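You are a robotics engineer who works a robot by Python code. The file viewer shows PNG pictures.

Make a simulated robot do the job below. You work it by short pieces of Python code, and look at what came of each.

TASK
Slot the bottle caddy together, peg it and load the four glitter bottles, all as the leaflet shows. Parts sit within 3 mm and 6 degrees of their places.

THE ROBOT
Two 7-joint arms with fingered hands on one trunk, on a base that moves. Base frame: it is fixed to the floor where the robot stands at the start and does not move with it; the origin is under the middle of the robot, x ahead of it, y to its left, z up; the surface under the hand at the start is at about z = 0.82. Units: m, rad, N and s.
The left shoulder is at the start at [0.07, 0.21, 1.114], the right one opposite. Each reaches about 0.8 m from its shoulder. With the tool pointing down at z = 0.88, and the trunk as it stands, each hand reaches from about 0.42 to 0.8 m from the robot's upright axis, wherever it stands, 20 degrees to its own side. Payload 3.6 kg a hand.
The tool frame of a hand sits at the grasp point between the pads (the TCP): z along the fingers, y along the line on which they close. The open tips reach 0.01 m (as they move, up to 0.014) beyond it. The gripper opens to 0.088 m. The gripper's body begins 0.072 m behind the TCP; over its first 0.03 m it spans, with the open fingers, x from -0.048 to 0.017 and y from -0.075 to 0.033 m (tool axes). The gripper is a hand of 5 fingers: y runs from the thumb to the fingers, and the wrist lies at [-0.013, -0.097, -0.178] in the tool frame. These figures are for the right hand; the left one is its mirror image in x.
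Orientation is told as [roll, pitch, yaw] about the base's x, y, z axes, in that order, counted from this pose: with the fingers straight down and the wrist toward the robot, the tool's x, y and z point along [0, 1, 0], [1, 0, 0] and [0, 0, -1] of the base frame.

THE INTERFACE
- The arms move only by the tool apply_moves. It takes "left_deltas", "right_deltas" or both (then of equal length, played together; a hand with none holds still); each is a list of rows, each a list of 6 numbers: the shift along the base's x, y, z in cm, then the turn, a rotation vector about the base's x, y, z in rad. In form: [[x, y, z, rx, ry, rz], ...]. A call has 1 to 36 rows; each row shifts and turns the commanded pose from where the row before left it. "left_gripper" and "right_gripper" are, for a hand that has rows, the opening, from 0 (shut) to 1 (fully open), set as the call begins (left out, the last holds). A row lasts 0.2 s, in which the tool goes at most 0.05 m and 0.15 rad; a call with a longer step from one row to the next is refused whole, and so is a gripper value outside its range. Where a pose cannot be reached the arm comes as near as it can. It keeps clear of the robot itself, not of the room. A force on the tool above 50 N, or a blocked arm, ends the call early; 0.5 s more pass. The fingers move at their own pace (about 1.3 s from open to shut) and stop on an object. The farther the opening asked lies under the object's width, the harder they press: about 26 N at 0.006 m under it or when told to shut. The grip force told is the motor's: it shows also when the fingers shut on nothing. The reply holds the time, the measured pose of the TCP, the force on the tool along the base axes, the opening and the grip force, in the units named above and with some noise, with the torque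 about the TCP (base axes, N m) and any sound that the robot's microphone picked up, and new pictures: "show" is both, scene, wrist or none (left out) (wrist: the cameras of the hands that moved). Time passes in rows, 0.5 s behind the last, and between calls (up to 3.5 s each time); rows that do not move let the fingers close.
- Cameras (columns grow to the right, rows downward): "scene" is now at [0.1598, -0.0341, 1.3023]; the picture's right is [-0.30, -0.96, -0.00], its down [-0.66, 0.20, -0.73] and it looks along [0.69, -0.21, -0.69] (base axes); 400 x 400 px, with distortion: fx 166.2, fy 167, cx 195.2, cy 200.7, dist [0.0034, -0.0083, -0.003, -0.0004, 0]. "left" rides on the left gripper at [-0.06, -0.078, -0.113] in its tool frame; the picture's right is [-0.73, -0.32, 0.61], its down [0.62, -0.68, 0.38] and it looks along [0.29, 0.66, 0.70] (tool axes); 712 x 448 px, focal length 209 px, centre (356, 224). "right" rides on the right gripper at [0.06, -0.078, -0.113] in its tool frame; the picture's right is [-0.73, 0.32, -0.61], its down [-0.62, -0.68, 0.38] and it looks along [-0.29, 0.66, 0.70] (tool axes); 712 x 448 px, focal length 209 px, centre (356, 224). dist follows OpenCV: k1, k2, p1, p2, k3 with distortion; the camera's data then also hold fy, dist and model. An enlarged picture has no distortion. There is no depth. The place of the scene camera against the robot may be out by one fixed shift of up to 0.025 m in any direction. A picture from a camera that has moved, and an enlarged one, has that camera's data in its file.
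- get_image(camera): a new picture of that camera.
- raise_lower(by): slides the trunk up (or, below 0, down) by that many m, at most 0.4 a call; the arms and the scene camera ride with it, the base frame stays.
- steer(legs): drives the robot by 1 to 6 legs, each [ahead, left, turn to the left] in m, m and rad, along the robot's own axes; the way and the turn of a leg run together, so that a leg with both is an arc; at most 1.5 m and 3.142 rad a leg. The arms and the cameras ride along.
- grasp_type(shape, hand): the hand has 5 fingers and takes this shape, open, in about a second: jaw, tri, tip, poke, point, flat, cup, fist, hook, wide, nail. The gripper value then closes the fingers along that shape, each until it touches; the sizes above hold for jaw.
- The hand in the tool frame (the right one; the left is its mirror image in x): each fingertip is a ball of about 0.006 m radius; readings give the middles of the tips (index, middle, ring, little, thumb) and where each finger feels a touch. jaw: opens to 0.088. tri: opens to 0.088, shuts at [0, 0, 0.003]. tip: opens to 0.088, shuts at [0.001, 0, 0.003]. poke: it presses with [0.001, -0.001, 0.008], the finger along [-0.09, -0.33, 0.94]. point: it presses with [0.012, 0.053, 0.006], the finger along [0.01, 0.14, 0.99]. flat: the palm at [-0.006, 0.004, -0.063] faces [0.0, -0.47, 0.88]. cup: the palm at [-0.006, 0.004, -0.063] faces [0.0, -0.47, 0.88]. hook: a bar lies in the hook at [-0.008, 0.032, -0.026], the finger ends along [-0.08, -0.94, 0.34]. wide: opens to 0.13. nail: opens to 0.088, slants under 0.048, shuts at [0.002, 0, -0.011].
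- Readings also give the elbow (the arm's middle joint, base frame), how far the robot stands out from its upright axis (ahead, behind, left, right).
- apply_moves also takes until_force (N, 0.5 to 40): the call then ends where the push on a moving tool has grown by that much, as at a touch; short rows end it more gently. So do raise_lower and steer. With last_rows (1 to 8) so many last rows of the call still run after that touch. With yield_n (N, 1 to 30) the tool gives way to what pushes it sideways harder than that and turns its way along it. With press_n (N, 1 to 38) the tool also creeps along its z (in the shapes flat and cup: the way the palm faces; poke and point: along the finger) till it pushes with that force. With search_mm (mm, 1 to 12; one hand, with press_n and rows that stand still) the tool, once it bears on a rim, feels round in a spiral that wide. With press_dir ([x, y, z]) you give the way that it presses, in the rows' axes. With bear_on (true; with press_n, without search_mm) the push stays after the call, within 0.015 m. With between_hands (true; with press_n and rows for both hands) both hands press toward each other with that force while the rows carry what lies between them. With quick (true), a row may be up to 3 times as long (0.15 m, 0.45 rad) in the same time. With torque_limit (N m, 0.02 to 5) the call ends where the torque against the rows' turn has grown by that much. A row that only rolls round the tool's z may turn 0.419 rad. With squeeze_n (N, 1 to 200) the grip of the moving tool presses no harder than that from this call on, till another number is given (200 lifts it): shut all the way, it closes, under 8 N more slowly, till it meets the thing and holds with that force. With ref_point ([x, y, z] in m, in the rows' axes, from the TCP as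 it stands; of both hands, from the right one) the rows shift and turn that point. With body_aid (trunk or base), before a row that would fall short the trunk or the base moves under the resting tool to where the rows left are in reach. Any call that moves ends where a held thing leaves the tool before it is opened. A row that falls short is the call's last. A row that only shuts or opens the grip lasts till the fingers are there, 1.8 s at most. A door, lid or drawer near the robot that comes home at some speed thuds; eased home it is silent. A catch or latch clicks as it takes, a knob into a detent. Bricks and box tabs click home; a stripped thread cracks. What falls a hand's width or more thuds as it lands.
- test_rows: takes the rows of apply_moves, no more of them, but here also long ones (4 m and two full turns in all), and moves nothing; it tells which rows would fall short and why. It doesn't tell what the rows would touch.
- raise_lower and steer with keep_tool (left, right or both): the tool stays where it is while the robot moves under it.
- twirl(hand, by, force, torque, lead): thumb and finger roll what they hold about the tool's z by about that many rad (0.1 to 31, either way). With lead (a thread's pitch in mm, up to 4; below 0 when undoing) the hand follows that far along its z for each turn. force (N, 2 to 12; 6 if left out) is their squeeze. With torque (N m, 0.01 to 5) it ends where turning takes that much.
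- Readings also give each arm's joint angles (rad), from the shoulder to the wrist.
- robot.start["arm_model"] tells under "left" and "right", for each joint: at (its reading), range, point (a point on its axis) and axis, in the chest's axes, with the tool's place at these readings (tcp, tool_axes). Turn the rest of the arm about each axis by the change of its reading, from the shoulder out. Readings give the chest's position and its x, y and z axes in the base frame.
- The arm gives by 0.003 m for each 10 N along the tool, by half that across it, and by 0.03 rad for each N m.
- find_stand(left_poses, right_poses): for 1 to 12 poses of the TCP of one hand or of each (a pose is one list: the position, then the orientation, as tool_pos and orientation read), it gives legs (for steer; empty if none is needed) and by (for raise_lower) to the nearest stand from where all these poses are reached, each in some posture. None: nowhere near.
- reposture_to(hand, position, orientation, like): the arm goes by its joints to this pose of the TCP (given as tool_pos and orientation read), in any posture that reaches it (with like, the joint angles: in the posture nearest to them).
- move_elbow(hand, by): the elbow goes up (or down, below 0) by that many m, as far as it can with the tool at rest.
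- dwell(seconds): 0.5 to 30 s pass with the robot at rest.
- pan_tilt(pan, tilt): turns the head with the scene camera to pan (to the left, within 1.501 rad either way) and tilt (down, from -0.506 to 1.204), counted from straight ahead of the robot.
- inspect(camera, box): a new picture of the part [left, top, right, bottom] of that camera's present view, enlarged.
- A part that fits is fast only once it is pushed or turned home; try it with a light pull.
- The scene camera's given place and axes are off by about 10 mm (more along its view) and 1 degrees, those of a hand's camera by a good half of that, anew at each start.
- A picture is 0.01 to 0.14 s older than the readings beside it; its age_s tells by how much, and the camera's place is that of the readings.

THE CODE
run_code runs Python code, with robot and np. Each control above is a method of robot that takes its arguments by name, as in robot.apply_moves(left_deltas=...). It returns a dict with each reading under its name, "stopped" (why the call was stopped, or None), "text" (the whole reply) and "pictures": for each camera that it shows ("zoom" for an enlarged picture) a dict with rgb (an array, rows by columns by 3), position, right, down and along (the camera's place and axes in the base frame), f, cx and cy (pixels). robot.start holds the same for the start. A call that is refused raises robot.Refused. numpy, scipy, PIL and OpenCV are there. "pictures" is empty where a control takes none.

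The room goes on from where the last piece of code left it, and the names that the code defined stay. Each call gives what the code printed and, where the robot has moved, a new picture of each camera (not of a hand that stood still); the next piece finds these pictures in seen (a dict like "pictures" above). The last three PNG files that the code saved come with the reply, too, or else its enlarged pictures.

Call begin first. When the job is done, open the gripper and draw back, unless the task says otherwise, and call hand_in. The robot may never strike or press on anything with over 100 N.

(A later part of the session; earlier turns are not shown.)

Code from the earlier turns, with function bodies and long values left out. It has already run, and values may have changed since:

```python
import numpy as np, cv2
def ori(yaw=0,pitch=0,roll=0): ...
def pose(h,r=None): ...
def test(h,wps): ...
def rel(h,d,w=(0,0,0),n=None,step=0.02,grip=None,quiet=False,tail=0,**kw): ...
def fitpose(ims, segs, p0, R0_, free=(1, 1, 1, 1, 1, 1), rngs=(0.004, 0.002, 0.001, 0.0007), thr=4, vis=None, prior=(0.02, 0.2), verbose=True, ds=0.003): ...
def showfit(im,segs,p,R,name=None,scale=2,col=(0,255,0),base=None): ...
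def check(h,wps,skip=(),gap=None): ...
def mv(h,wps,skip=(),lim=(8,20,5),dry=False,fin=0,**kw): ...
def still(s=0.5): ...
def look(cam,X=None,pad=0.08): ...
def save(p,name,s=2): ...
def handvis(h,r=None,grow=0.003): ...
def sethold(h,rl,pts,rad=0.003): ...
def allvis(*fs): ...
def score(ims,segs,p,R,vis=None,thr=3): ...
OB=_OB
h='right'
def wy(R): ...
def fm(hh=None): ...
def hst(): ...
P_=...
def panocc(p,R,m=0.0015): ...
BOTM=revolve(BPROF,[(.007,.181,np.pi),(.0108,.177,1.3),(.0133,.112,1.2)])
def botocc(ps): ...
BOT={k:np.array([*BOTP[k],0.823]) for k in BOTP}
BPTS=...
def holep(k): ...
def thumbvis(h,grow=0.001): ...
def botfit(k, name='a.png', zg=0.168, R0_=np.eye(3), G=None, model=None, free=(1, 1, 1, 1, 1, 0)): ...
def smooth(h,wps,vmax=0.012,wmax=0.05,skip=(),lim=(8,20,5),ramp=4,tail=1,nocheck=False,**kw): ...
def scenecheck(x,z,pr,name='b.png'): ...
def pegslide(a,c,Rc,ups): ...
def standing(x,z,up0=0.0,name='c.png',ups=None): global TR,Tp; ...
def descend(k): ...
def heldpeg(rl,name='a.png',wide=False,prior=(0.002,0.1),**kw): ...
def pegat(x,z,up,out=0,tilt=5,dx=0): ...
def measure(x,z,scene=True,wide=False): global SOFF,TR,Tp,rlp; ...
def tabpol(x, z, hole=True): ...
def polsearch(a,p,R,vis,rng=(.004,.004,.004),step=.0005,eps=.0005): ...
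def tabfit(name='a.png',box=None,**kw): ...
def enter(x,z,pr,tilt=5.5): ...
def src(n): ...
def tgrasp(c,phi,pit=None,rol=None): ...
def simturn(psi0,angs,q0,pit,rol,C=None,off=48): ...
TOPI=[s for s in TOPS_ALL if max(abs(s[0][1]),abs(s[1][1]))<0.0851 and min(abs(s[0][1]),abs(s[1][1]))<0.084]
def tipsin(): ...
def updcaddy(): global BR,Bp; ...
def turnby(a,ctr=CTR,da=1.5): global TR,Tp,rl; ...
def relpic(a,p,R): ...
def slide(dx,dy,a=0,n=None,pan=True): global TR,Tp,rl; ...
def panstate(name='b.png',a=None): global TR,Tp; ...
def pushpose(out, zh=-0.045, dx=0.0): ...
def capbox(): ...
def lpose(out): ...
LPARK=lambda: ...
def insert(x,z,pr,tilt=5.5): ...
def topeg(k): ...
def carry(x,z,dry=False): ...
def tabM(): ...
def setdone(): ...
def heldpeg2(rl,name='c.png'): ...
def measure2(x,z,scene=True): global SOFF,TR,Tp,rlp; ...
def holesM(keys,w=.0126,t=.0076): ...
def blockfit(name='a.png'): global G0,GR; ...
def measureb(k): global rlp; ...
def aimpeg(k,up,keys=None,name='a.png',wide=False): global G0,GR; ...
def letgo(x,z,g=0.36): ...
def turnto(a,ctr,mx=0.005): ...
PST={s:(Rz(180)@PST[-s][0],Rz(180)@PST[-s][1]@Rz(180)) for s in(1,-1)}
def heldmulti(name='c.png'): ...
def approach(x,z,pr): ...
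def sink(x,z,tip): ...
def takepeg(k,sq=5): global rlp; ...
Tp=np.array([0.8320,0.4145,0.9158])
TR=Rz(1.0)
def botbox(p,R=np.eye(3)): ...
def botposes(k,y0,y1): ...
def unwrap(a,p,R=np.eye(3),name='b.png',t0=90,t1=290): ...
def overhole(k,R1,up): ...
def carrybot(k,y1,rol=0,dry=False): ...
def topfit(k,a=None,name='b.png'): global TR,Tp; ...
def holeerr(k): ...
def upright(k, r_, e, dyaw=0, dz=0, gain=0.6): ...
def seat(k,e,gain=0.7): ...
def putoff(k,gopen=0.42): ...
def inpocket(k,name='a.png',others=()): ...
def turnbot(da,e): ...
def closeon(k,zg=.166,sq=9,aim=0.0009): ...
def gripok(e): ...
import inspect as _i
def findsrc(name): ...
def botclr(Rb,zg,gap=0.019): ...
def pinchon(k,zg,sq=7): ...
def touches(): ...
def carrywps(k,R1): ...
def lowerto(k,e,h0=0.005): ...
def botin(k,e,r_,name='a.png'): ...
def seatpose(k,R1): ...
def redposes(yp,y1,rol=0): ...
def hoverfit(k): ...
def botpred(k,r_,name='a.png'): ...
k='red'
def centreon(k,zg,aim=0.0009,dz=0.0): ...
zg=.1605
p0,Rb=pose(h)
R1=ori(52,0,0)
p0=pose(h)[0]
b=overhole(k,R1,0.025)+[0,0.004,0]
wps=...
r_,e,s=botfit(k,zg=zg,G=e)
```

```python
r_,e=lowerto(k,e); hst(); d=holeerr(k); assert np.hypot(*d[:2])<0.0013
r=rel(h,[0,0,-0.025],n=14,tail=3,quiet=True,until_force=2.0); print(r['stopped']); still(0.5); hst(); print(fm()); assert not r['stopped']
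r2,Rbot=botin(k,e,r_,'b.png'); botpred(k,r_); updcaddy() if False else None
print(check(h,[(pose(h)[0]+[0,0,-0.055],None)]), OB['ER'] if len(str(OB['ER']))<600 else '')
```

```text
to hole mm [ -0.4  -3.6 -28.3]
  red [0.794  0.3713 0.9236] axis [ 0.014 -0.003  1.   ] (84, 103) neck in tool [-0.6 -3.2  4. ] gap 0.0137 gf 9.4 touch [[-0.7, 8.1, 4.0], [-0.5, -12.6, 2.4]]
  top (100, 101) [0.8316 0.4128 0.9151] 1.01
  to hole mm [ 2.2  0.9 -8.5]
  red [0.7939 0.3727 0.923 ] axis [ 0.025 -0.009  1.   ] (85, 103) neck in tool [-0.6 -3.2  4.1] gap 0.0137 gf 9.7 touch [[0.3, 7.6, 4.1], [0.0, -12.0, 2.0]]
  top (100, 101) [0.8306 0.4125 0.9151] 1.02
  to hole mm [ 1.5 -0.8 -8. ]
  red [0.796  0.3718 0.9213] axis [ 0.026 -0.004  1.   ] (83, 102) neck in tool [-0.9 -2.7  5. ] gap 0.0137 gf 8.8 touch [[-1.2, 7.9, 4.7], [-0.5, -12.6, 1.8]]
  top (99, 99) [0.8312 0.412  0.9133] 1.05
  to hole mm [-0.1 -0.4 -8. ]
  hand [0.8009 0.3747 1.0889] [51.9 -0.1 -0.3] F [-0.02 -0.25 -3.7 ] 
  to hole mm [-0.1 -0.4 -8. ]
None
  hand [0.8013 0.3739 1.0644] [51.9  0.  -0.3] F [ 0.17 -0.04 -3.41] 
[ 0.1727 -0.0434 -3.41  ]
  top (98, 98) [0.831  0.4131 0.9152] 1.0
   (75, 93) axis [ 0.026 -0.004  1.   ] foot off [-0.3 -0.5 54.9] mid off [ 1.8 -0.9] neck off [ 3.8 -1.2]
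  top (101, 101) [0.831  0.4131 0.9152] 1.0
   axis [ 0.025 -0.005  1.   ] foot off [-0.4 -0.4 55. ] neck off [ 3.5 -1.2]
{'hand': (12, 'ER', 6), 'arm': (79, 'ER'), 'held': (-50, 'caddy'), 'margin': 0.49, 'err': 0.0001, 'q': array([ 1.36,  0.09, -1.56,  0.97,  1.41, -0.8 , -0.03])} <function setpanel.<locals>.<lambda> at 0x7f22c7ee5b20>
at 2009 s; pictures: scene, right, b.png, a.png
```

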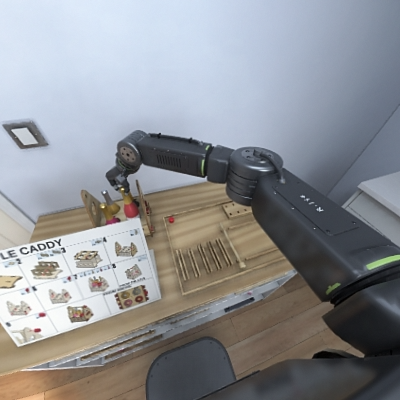

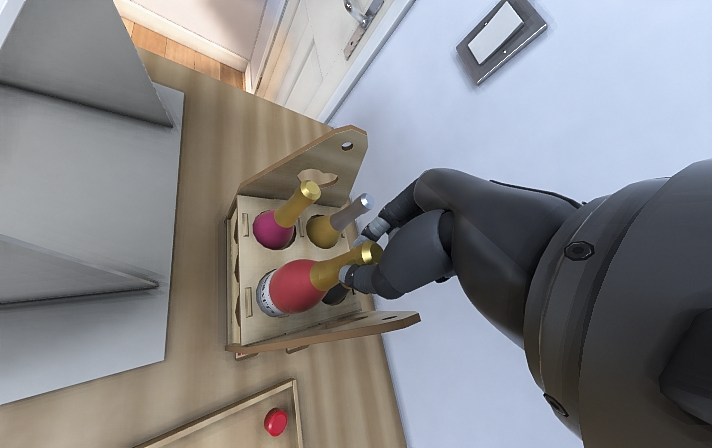

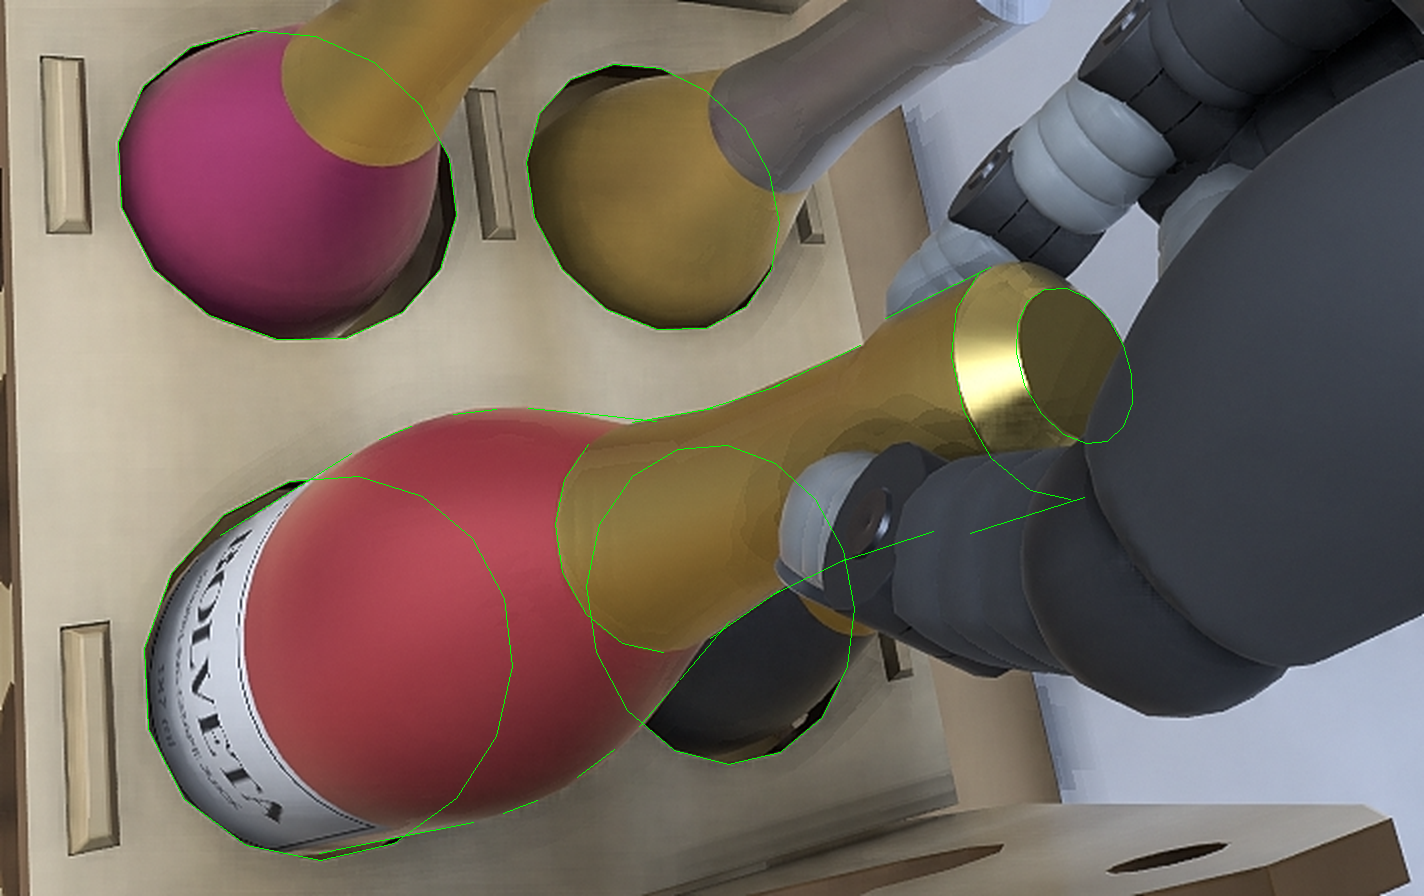

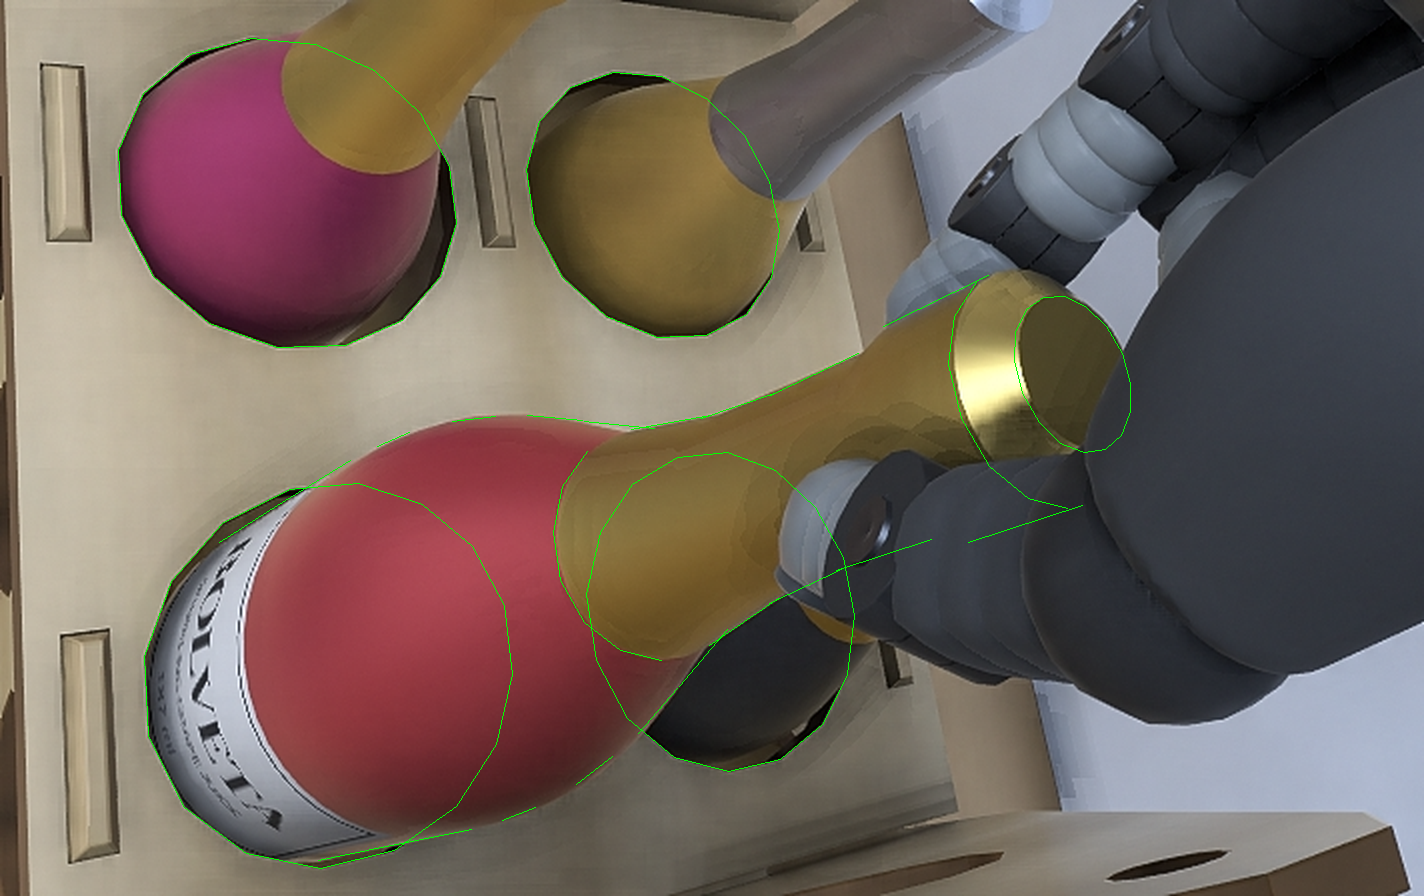

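```python
upright(k,r2,e,dyaw=0,dz=-0.012,gain=0.7); hst(); r2,Rbot=botin(k,e,r2,'b.png')
print(check(h,[(pose(h)[0]+[0,0,-0.043],None)]))
smooth(h,(pose(h)[0]+[0,0,-0.02],None),vmax=0.004,ramp=5,nocheck=True,tail=4,until_force=2.0); hst(); r2,Rbot=botin(k,e,r2)
save(look('scene',np.array([pose(h)[0]+[0,-0.03,0.04]]),pad=0.09),'c.png',1)
```

```text
hand [0.7971 0.3758 1.0516] [52.  -0.6 -1. ] F [-0.27 -0.21 -3.53] 
  top (97, 97) [0.8312 0.4115 0.9146] 0.96
   (65, 80) axis [ 0.016 -0.004  1.   ] foot off [-1.8  1.4 41.9] mid off [-0.5  1.1] neck off [0.8 0.7]
{'hand': (12, 'ER', 6), 'arm': (82, 'ER'), 'held': (-50, 'caddy'), 'margin': 0.51, 'err': 0.0001, 'q': array([ 1.36,  0.11, -1.57,  1.01,  1.38, -0.79,  0.01])}
  hand [0.7964 0.375  1.03  ] [52.  -0.6 -1.1] F [-0.07  0.01 -3.49] 
  top (98, 98) [0.8308 0.4132 0.9154] 1.04
   (56, 67) axis [ 0.018 -0.005  1.   ] foot off [-2.7  0.9 22. ] mid off [-1.3  0.4] neck off [0.2 0. ]
at 2014 s; pictures: scene, right, b.png, a.png, c.png
```

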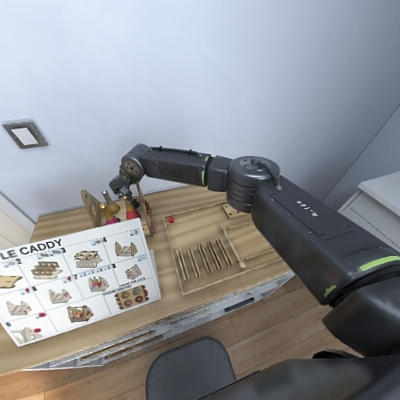

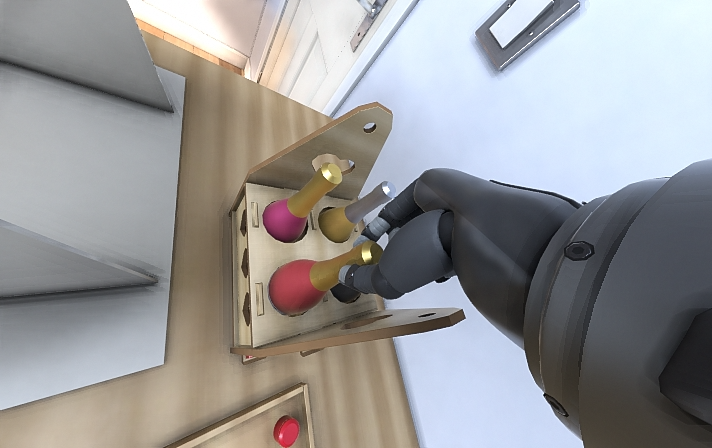

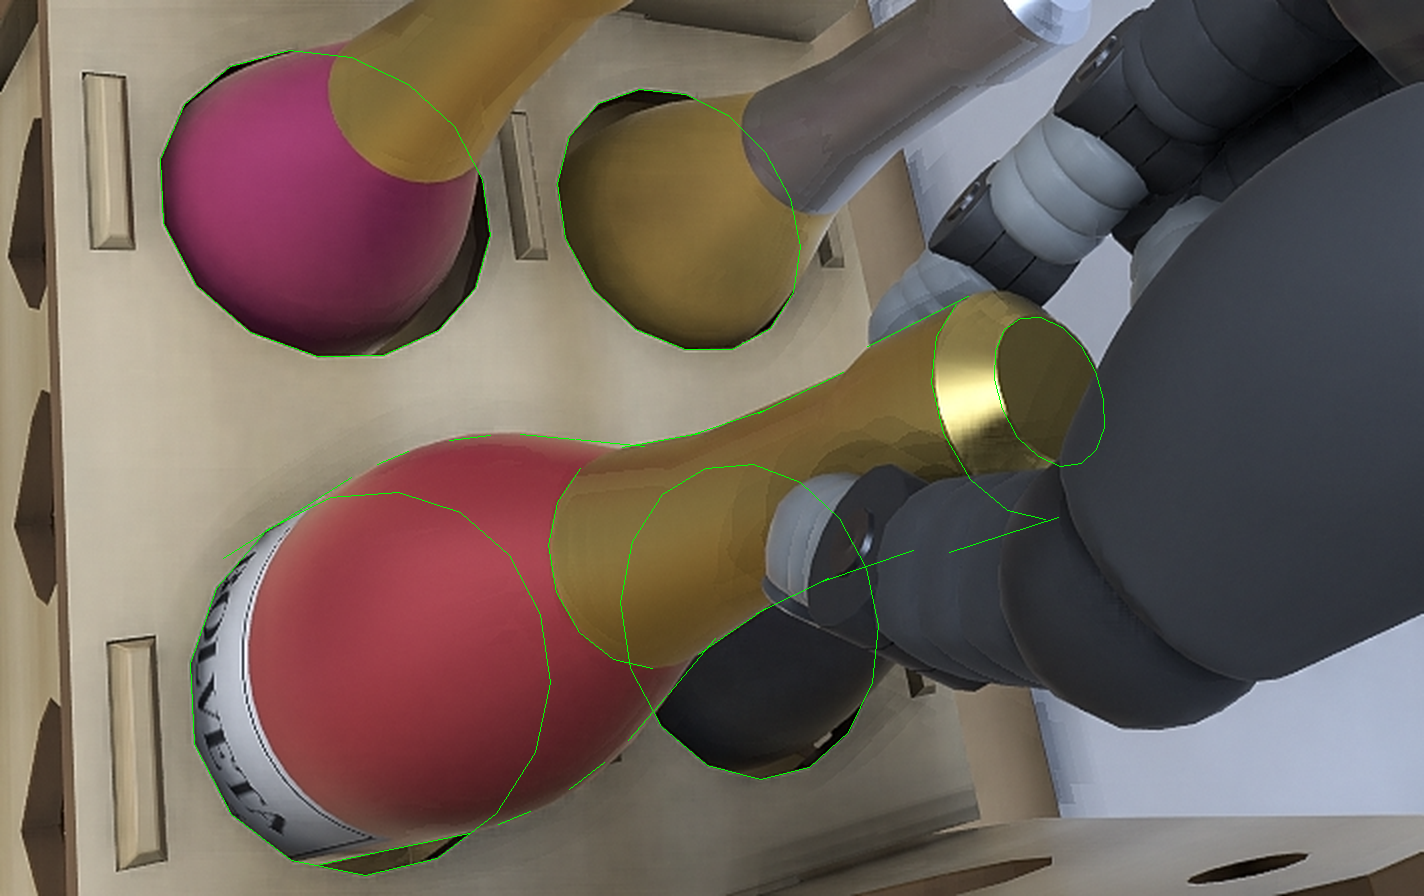

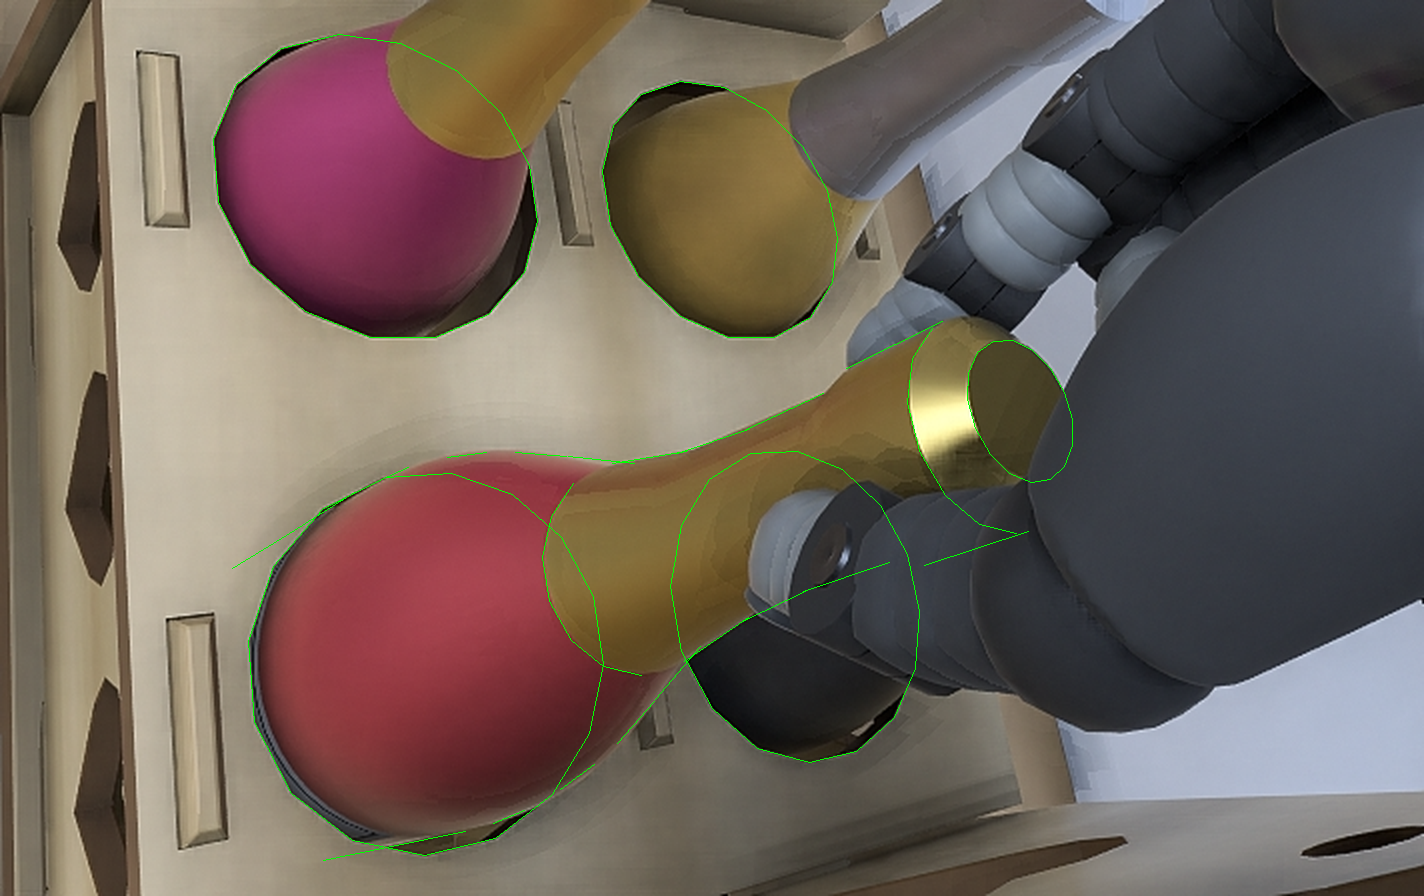

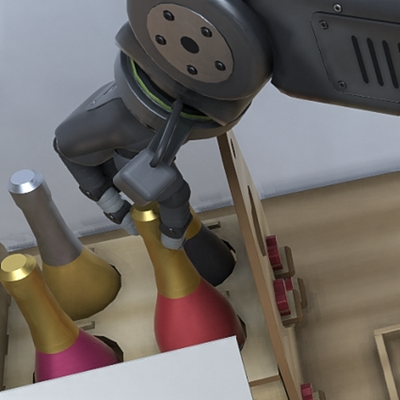

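```python
smooth(h,(pose(h)[0]+[0.0022,-0.0005,-0.016],None),vmax=0.002,ramp=5,nocheck=True,tail=4,until_force=2.0); hst(); r3,Rbot=botin(k,e,r2); botpred(k,r2,'b.png'); print(touches())
```

```text
hand [0.798  0.3748 1.0148] [52.  -0.6 -1. ] F [-0.3  -0.06 -3.56] 
  top (86, 86) [0.8308 0.4126 0.9144] 1.05
   (50, 58) axis [ 0.033 -0.008  0.999] foot off [-2.4  1.1  6. ] mid off [0.2 0.4] neck off [ 2.9 -0.3]
  top (97, 98) [0.8308 0.4126 0.9144] 1.06
   axis [ 0.019 -0.004  1.   ] foot off [-0.8  0.3  6.7] neck off [ 2.3 -0.4]
[[-0.001, 0.0084, 0.0034], None, None, None, [-0.0003, -0.0125, 0.002]]
at 2018 s; pictures: scene, right, a.png, b.png
```

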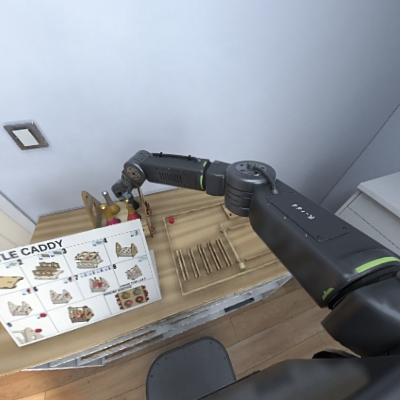

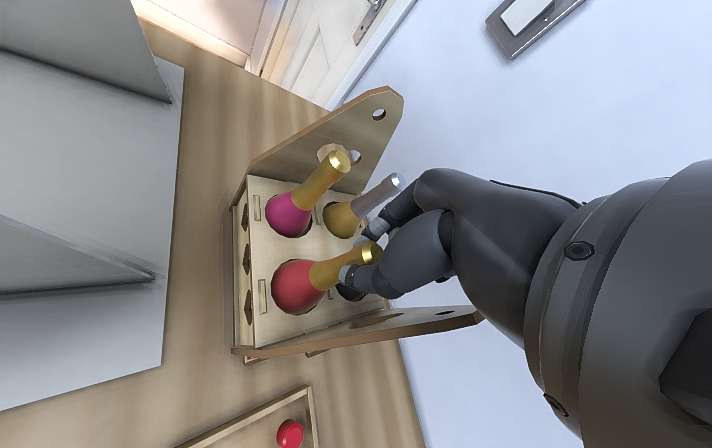

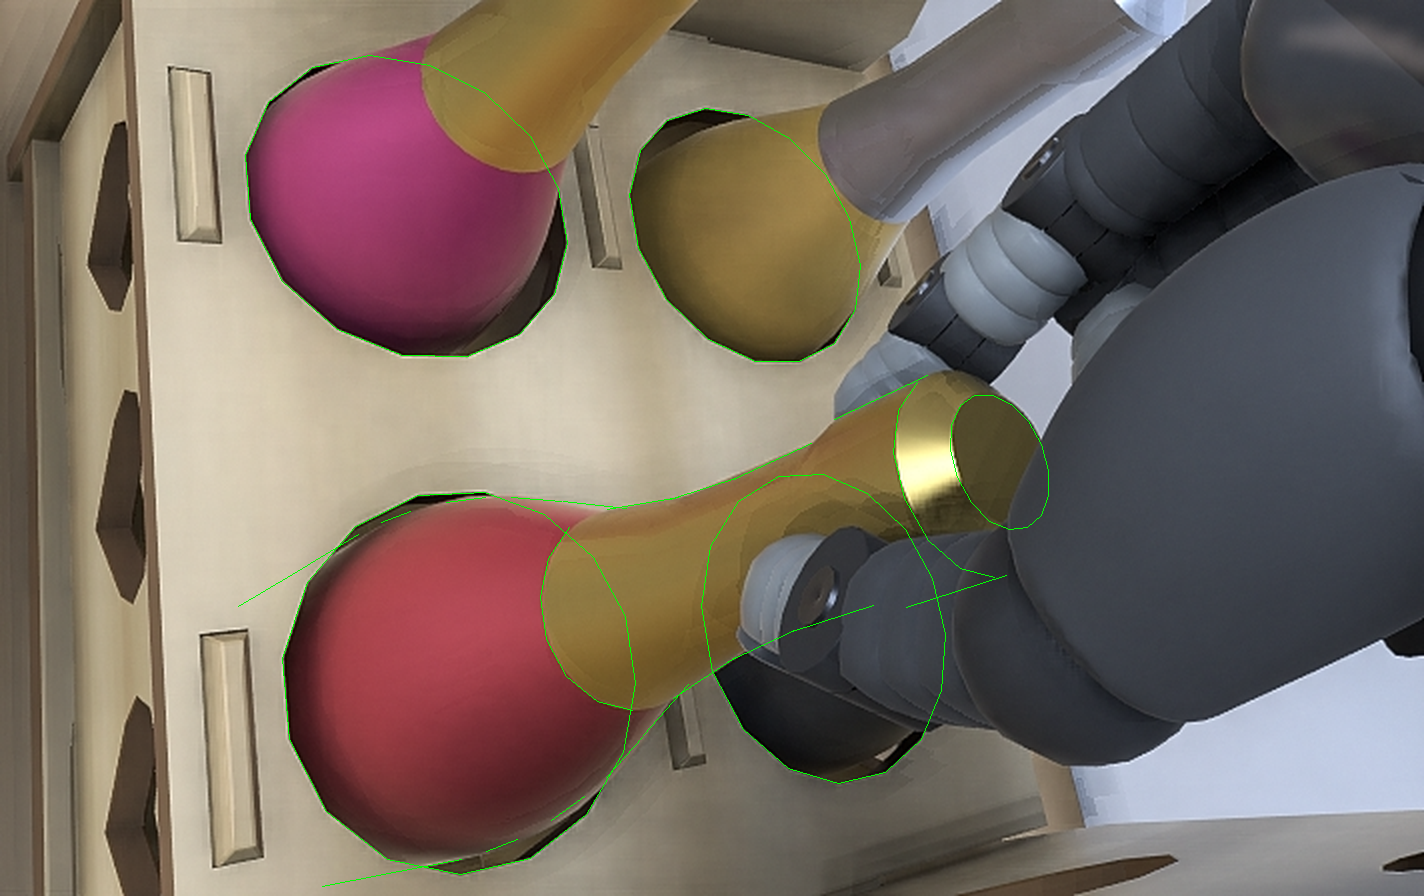

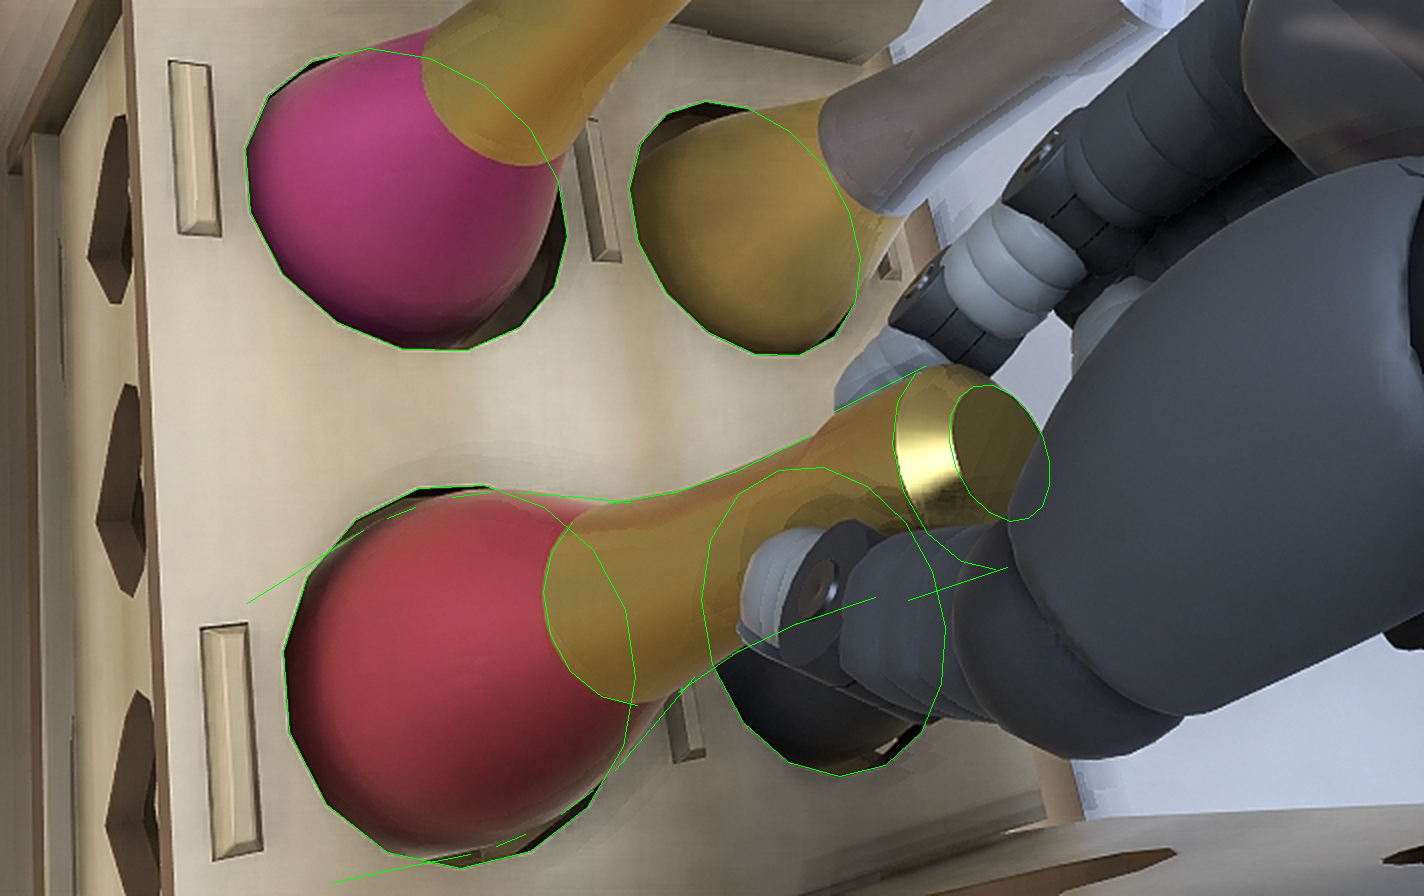

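```python
smooth(h,(pose(h)[0]+[0.0010,-0.0003,-0.002],None),vmax=0.001,ramp=3,nocheck=True,tail=3,until_force=2.0); hst()
r=rel(h,[0,0,-0.008],n=11,quiet=True,until_force=2.2); print(r['stopped']); still(0.5); hst(); print(touches()); assert r['stopped']
r3,Rbot=botin(k,e,r2,'b.png'); assert (BOT[k]-holep(k))[2]<0.004
putoff(k,0.38); rel(h,[0,0,0.03],step=0.01,quiet=True,until_force=2.5); hst()
for j in BOT: BOT[j]=holep(j)
a=inpocket(k,others=('gold','pink'))
```

```text
hand [0.7995 0.3745 1.0126] [52.  -0.6 -1. ] F [-0.19 -0.18 -3.39] 
stopped in row 9 (right hand): the force on the tool changed by as much as was asked; the commanded pose now lies on the row's line, as far along as the tool got
  hand [0.7996 0.3733 1.0096] [52.  -0.6 -1.1] F [-0.17 -0.04 -2.45] 
[[0.0002, 0.0082, 0.0043], None, None, None, [0.0005, -0.0121, 0.0021]]
  top (103, 105) [0.8303 0.4134 0.9148] 1.09
   (47, 57) axis [ 0.045 -0.009  0.999] foot off [-2.2  0.8  0.1] mid off [ 1.4 -0. ] neck off [ 5.  -0.8]
  hand [0.7996 0.3732 1.0094] [52.  -0.8 -1. ] F [-0.06 -0.16 -1.14] 
  hand [0.7996 0.3734 1.0094] [52.1 -0.7 -1. ] F [-0.5  -0.2  -0.13] 
  hand [0.8    0.374  1.0085] [52.1 -0.7 -1. ] F [-0.07 -0.14  0.27] 
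  hand [0.8004 0.3751 1.0373] [52.1 -0.7 -1. ] F [0.1  0.26 0.4 ] 
  hand [0.8006 0.3742 1.0683] [52.1 -0.7 -1. ] F [-0.18  0.9   0.7 ] 
  top (121, 125) [0.8311 0.4126 0.9157] 0.92
  red (63, 84) off mm [-0.1  0.7  0. ] free fit [-1.2  0.7  2. ] [-0.    -0.001  1.   ]
  gold (47, 84) off mm [ 0.3 -2.1  0. ] free fit [-0.4 -3.2  0.7] [0.001 0.006 1.   ]
  pink (33, 84) off mm [-2.9 -0.   0. ] free fit [-1.3  1.8  0.3] [-0.015 -0.017  1.   ]
at 2030 s; pictures: scene, right, b.png, a.png
```

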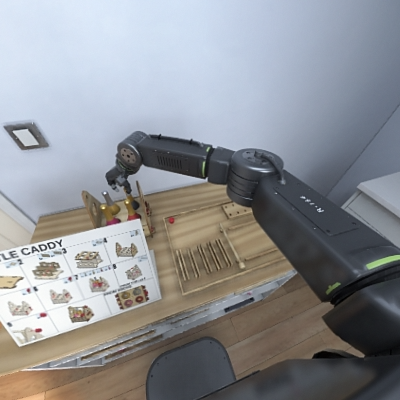

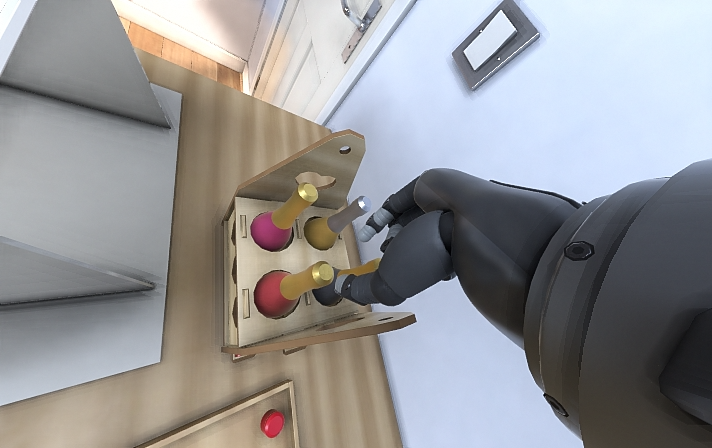

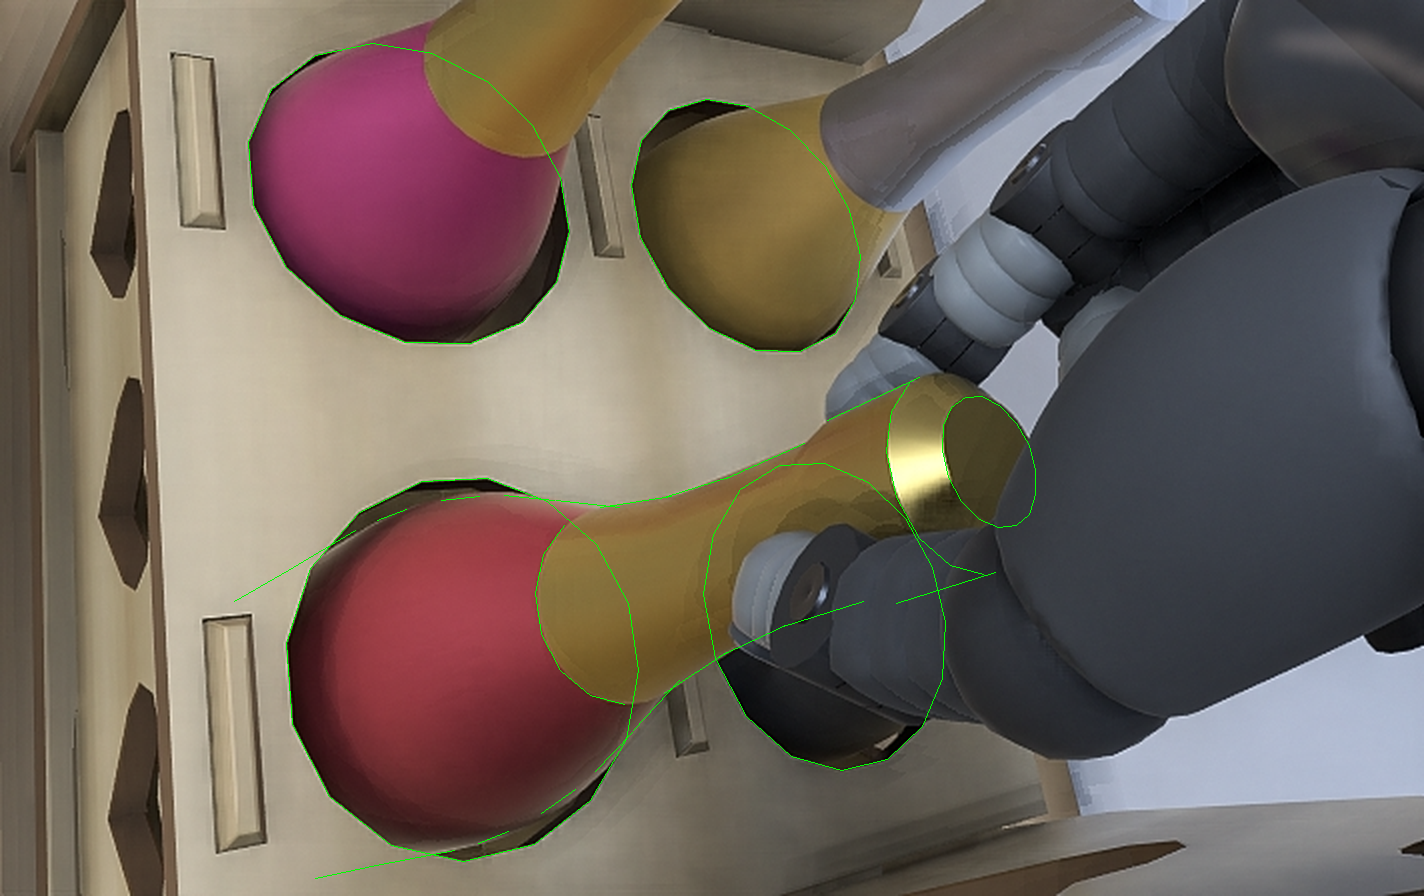

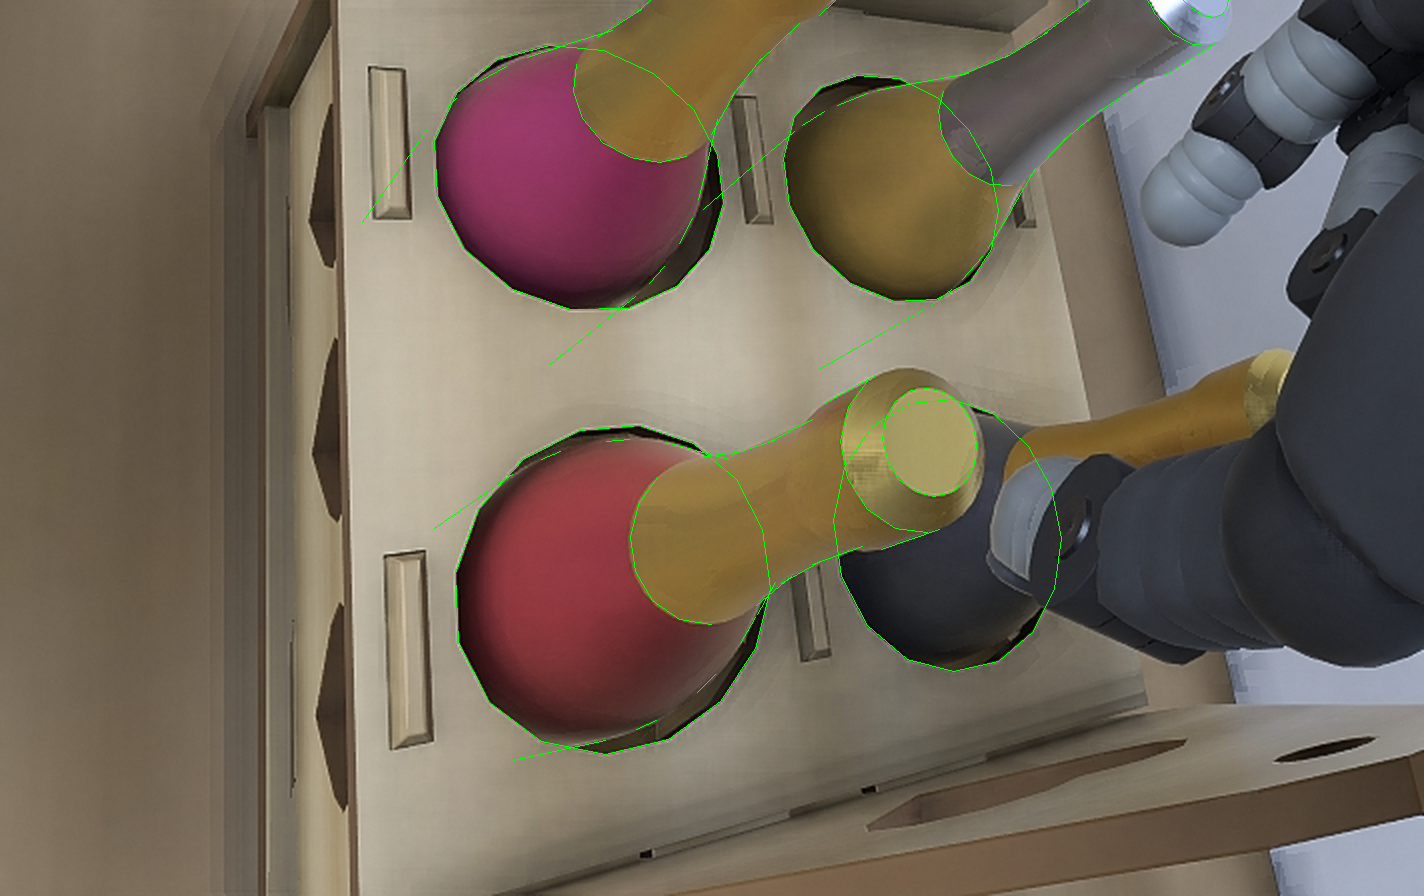

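```python
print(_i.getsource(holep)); 
segs=TOPI(np.array([0,0,1.])); P_=np.array([s_[0] for s_ in segs]); c_=np.array([.036,.04]); rr=np.linalg.norm(P_[:,:2]-c_,axis=1); print('hole vertex radius',rr[rr<0.035].round(4)[:5],len(rr[rr<0.035]),P_[0])
CAMT=np.array([0.06,-0.078,-0.113])
def camover(xy,z,R): return np.r_[xy,z]-R@CAMT
def allbots(name='a.png',ks=None):
    X=np.vstack([[Tp+TR@[x_,y_,z_] for x_ in(-.07,.07) for y_ in(-.075,.075) for z_ in(0,)],[holep(j)+[dx,dy,.185] for j in BOT for dx in(-.012,.012) for dy in(-.012,.012)]])
    a=look(h,X,pad=0.01) or look(h); topfit('red',a,None); im=None; out={}
    for j in ks or BOT:
        vis=allvis(botocc([holep(i) for i in BOT if i!=j]),thumbvis(h),handvis(h),panocc(Tp+TR@PST[1][0],TR),panocc(Tp+TR@PST[-1][0],TR),lambda pc,X:X[:,2]>Tp[2]+0.008); best=None
        for d in([0,0,0],[.002,0,0],[-.002,0,0],[0,.002,0],[0,-.002,0]):
            p,R=fitpose([a],BOTM,holep(j)+d,np.eye(3),free=(1,1,1,0,0,0),vis=vis,thr=3,verbose=False,ds=0.001,rngs=(.002,.001,.0007),prior=(0.003,0.03)); s=score([a],BOTM,p,R,vis,3)
            if best is None or s[0]>best[0][0]: best=(s,p)
        s,p=best; out[j]=TR.T@(p-holep(j)); print('  ',j,s,(out[j]*1000).round(1)); im=showfit(a,BOTM,p,np.eye(3),name,base=im)
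    showfit(a,TOPI,Tp,TR,name,base=im); return out
R1=ori(52,0,12); mv(h,[(pose(h)[0]+[0,0,0.07],None),(camover([0.815,0.44],1.27,R1),R1)],step=0.02); o1=allbots()
```

```text
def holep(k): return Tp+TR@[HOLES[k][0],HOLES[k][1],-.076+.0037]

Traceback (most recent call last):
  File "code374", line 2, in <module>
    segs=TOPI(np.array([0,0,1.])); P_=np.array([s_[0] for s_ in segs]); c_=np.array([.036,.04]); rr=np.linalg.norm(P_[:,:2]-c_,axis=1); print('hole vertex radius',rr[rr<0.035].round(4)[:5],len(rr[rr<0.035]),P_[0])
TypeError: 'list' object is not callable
at 2030 s; pictures: none, as the robot has not moved
```

```python
P_=np.array([s_[0] for s_ in TOPI]); c_=np.array([.036,.04]); rr=np.linalg.norm(P_[:,:2]-c_,axis=1); print('hole vertex radius',rr[rr<0.035].round(4)[:5],len(rr[rr<0.035]),P_[0])
CAMT=np.array([0.06,-0.078,-0.113])
def camover(xy,z,R): return np.r_[xy,z]-R@CAMT
def allbots(name='a.png',ks=None):
    X=np.vstack([[Tp+TR@[x_,y_,z_] for x_ in(-.07,.07) for y_ in(-.075,.075) for z_ in(0,)],[holep(j)+[dx,dy,.185] for j in BOT for dx in(-.012,.012) for dy in(-.012,.012)]])
    a=look(h,X,pad=0.01) or look(h); topfit('red',a,None); im=None; out={}
    for j in ks or BOT:
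        vis=allvis(botocc([holep(i) for i in BOT if i!=j]),thumbvis(h),handvis(h),panocc(Tp+TR@PST[1][0],TR),panocc(Tp+TR@PST[-1][0],TR),lambda pc,X:X[:,2]>Tp[2]+0.008); best=None
        for d in([0,0,0],[.002,0,0],[-.002,0,0],[0,.002,0],[0,-.002,0]):
            p,R=fitpose([a],BOTM,holep(j)+d,np.eye(3),free=(1,1,1,0,0,0),vis=vis,thr=3,verbose=False,ds=0.001,rngs=(.002,.001,.0007),prior=(0.003,0.03)); s=score([a],BOTM,p,R,vis,3)
            if best is None or s[0]>best[0][0]: best=(s,p)
        s,p=best; out[j]=TR.T@(p-holep(j)); print('  ',j,s,(out[j]*1000).round(1)); im=showfit(a,BOTM,p,np.eye(3),name,base=im)
    showfit(a,TOPI,Tp,TR,name,base=im); return out
R1=ori(40,0,12); print(camover([0.80,0.43],1.27,R1)); mv(h,[(pose(h)[0]+[0,0,0.07],None),(camover([0.80,0.43],1.27,R1),R1)],step=0.02); o1=allbots()
```

```text
hole vertex radius [0.0288 0.0288 0.0288 0.0288 0.0288] 16 [-0.0078 -0.0344  0.    ]
[0.8824 0.4532 1.147 ]
check {'hand': (34, 'ER', 39), 'arm': (145, 'ER'), 'held': (999,), 'margin': 0.14, 'err': 0.064, 'q': array([ 1.52, -0.2 , -1.42,  0.45,  1.66, -0.96, -0.04])} right hand would fall short: row 2 (row 2: the arm is stretched; short by 0.058 m and 0.157 rad; no clear posture reaches the last pose from here; it does with the base 0.2 m ahead and 0.0 to the left; with body_aid the robot looks for a place from which the rows are in reach)
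Traceback (most recent call last):
  File "code375", line 14, in <module>
    R1=ori(40,0,12); print(camover([0.80,0.43],1.27,R1)); mv(h,[(pose(h)[0]+[0,0,0.07],None),(camover([0.80,0.43],1.27,R1),R1)],step=0.02); o1=allbots()
                                                          ~~^^^^^^^^^^^^^^^^^^^^^^^^^^^^^^^^^^^^^^^^^^^^^^^^^^^^^^^^^^^^^^^^^^^^^^^^^^^^^^
RuntimeError: move not made
at 2030 s; pictures: scene
```

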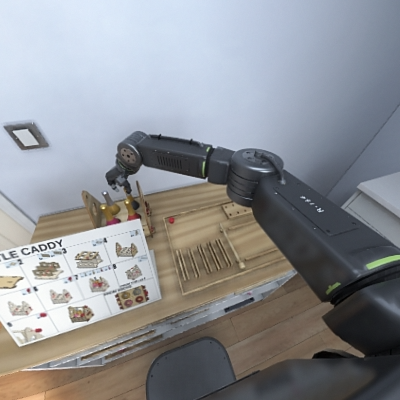

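```python
R1=ori(5,0,10); p1=camover([0.775,0.435],1.26,R1); print(p1); mv(h,[(pose(h)[0]+[0,0,0.07],None),(p1,R1)],step=0.02); o1=allbots()
```

```text
[0.8561 0.4025 1.1383]
check {'hand': (34, 'ER', 39), 'arm': (145, 'ER'), 'held': (999,), 'margin': 0.25, 'err': 0.0002, 'q': array([ 1.6 , -0.15, -1.55,  0.66,  1.23, -1.02,  0.88])} 
t=2033.3 stop=None baseT=(0.168,0.297,-0.2) chest_z=1.2966
 right: p=[0.8569 0.4029 1.1381] ypr=[4.9 0.1 9.8] F=[ 0.4 -0.7  0.4] M=[ 0.04 -0.01 -0.02] gap=0.0351 gf=0.0 el=[0.536 0.16  1.305] q=[ 1.59 -0.16 -1.53  0.65  1.2  -1.03  0.87]
  | stops so far: 1
  arm clear (187, 'leaf')
  top (150, 153) [0.8323 0.4136 0.9146] 1.01
   silver (53, 75) [-1.   1.4  4.2]
   pink (39, 52) [-2.5  0.6  1.2]
   red (32, 64) [-0.2  2.1  3.8]
   gold (50, 84) [-0.4 -1.3  4.5]
at 2033 s; pictures: scene, right, a.png
```

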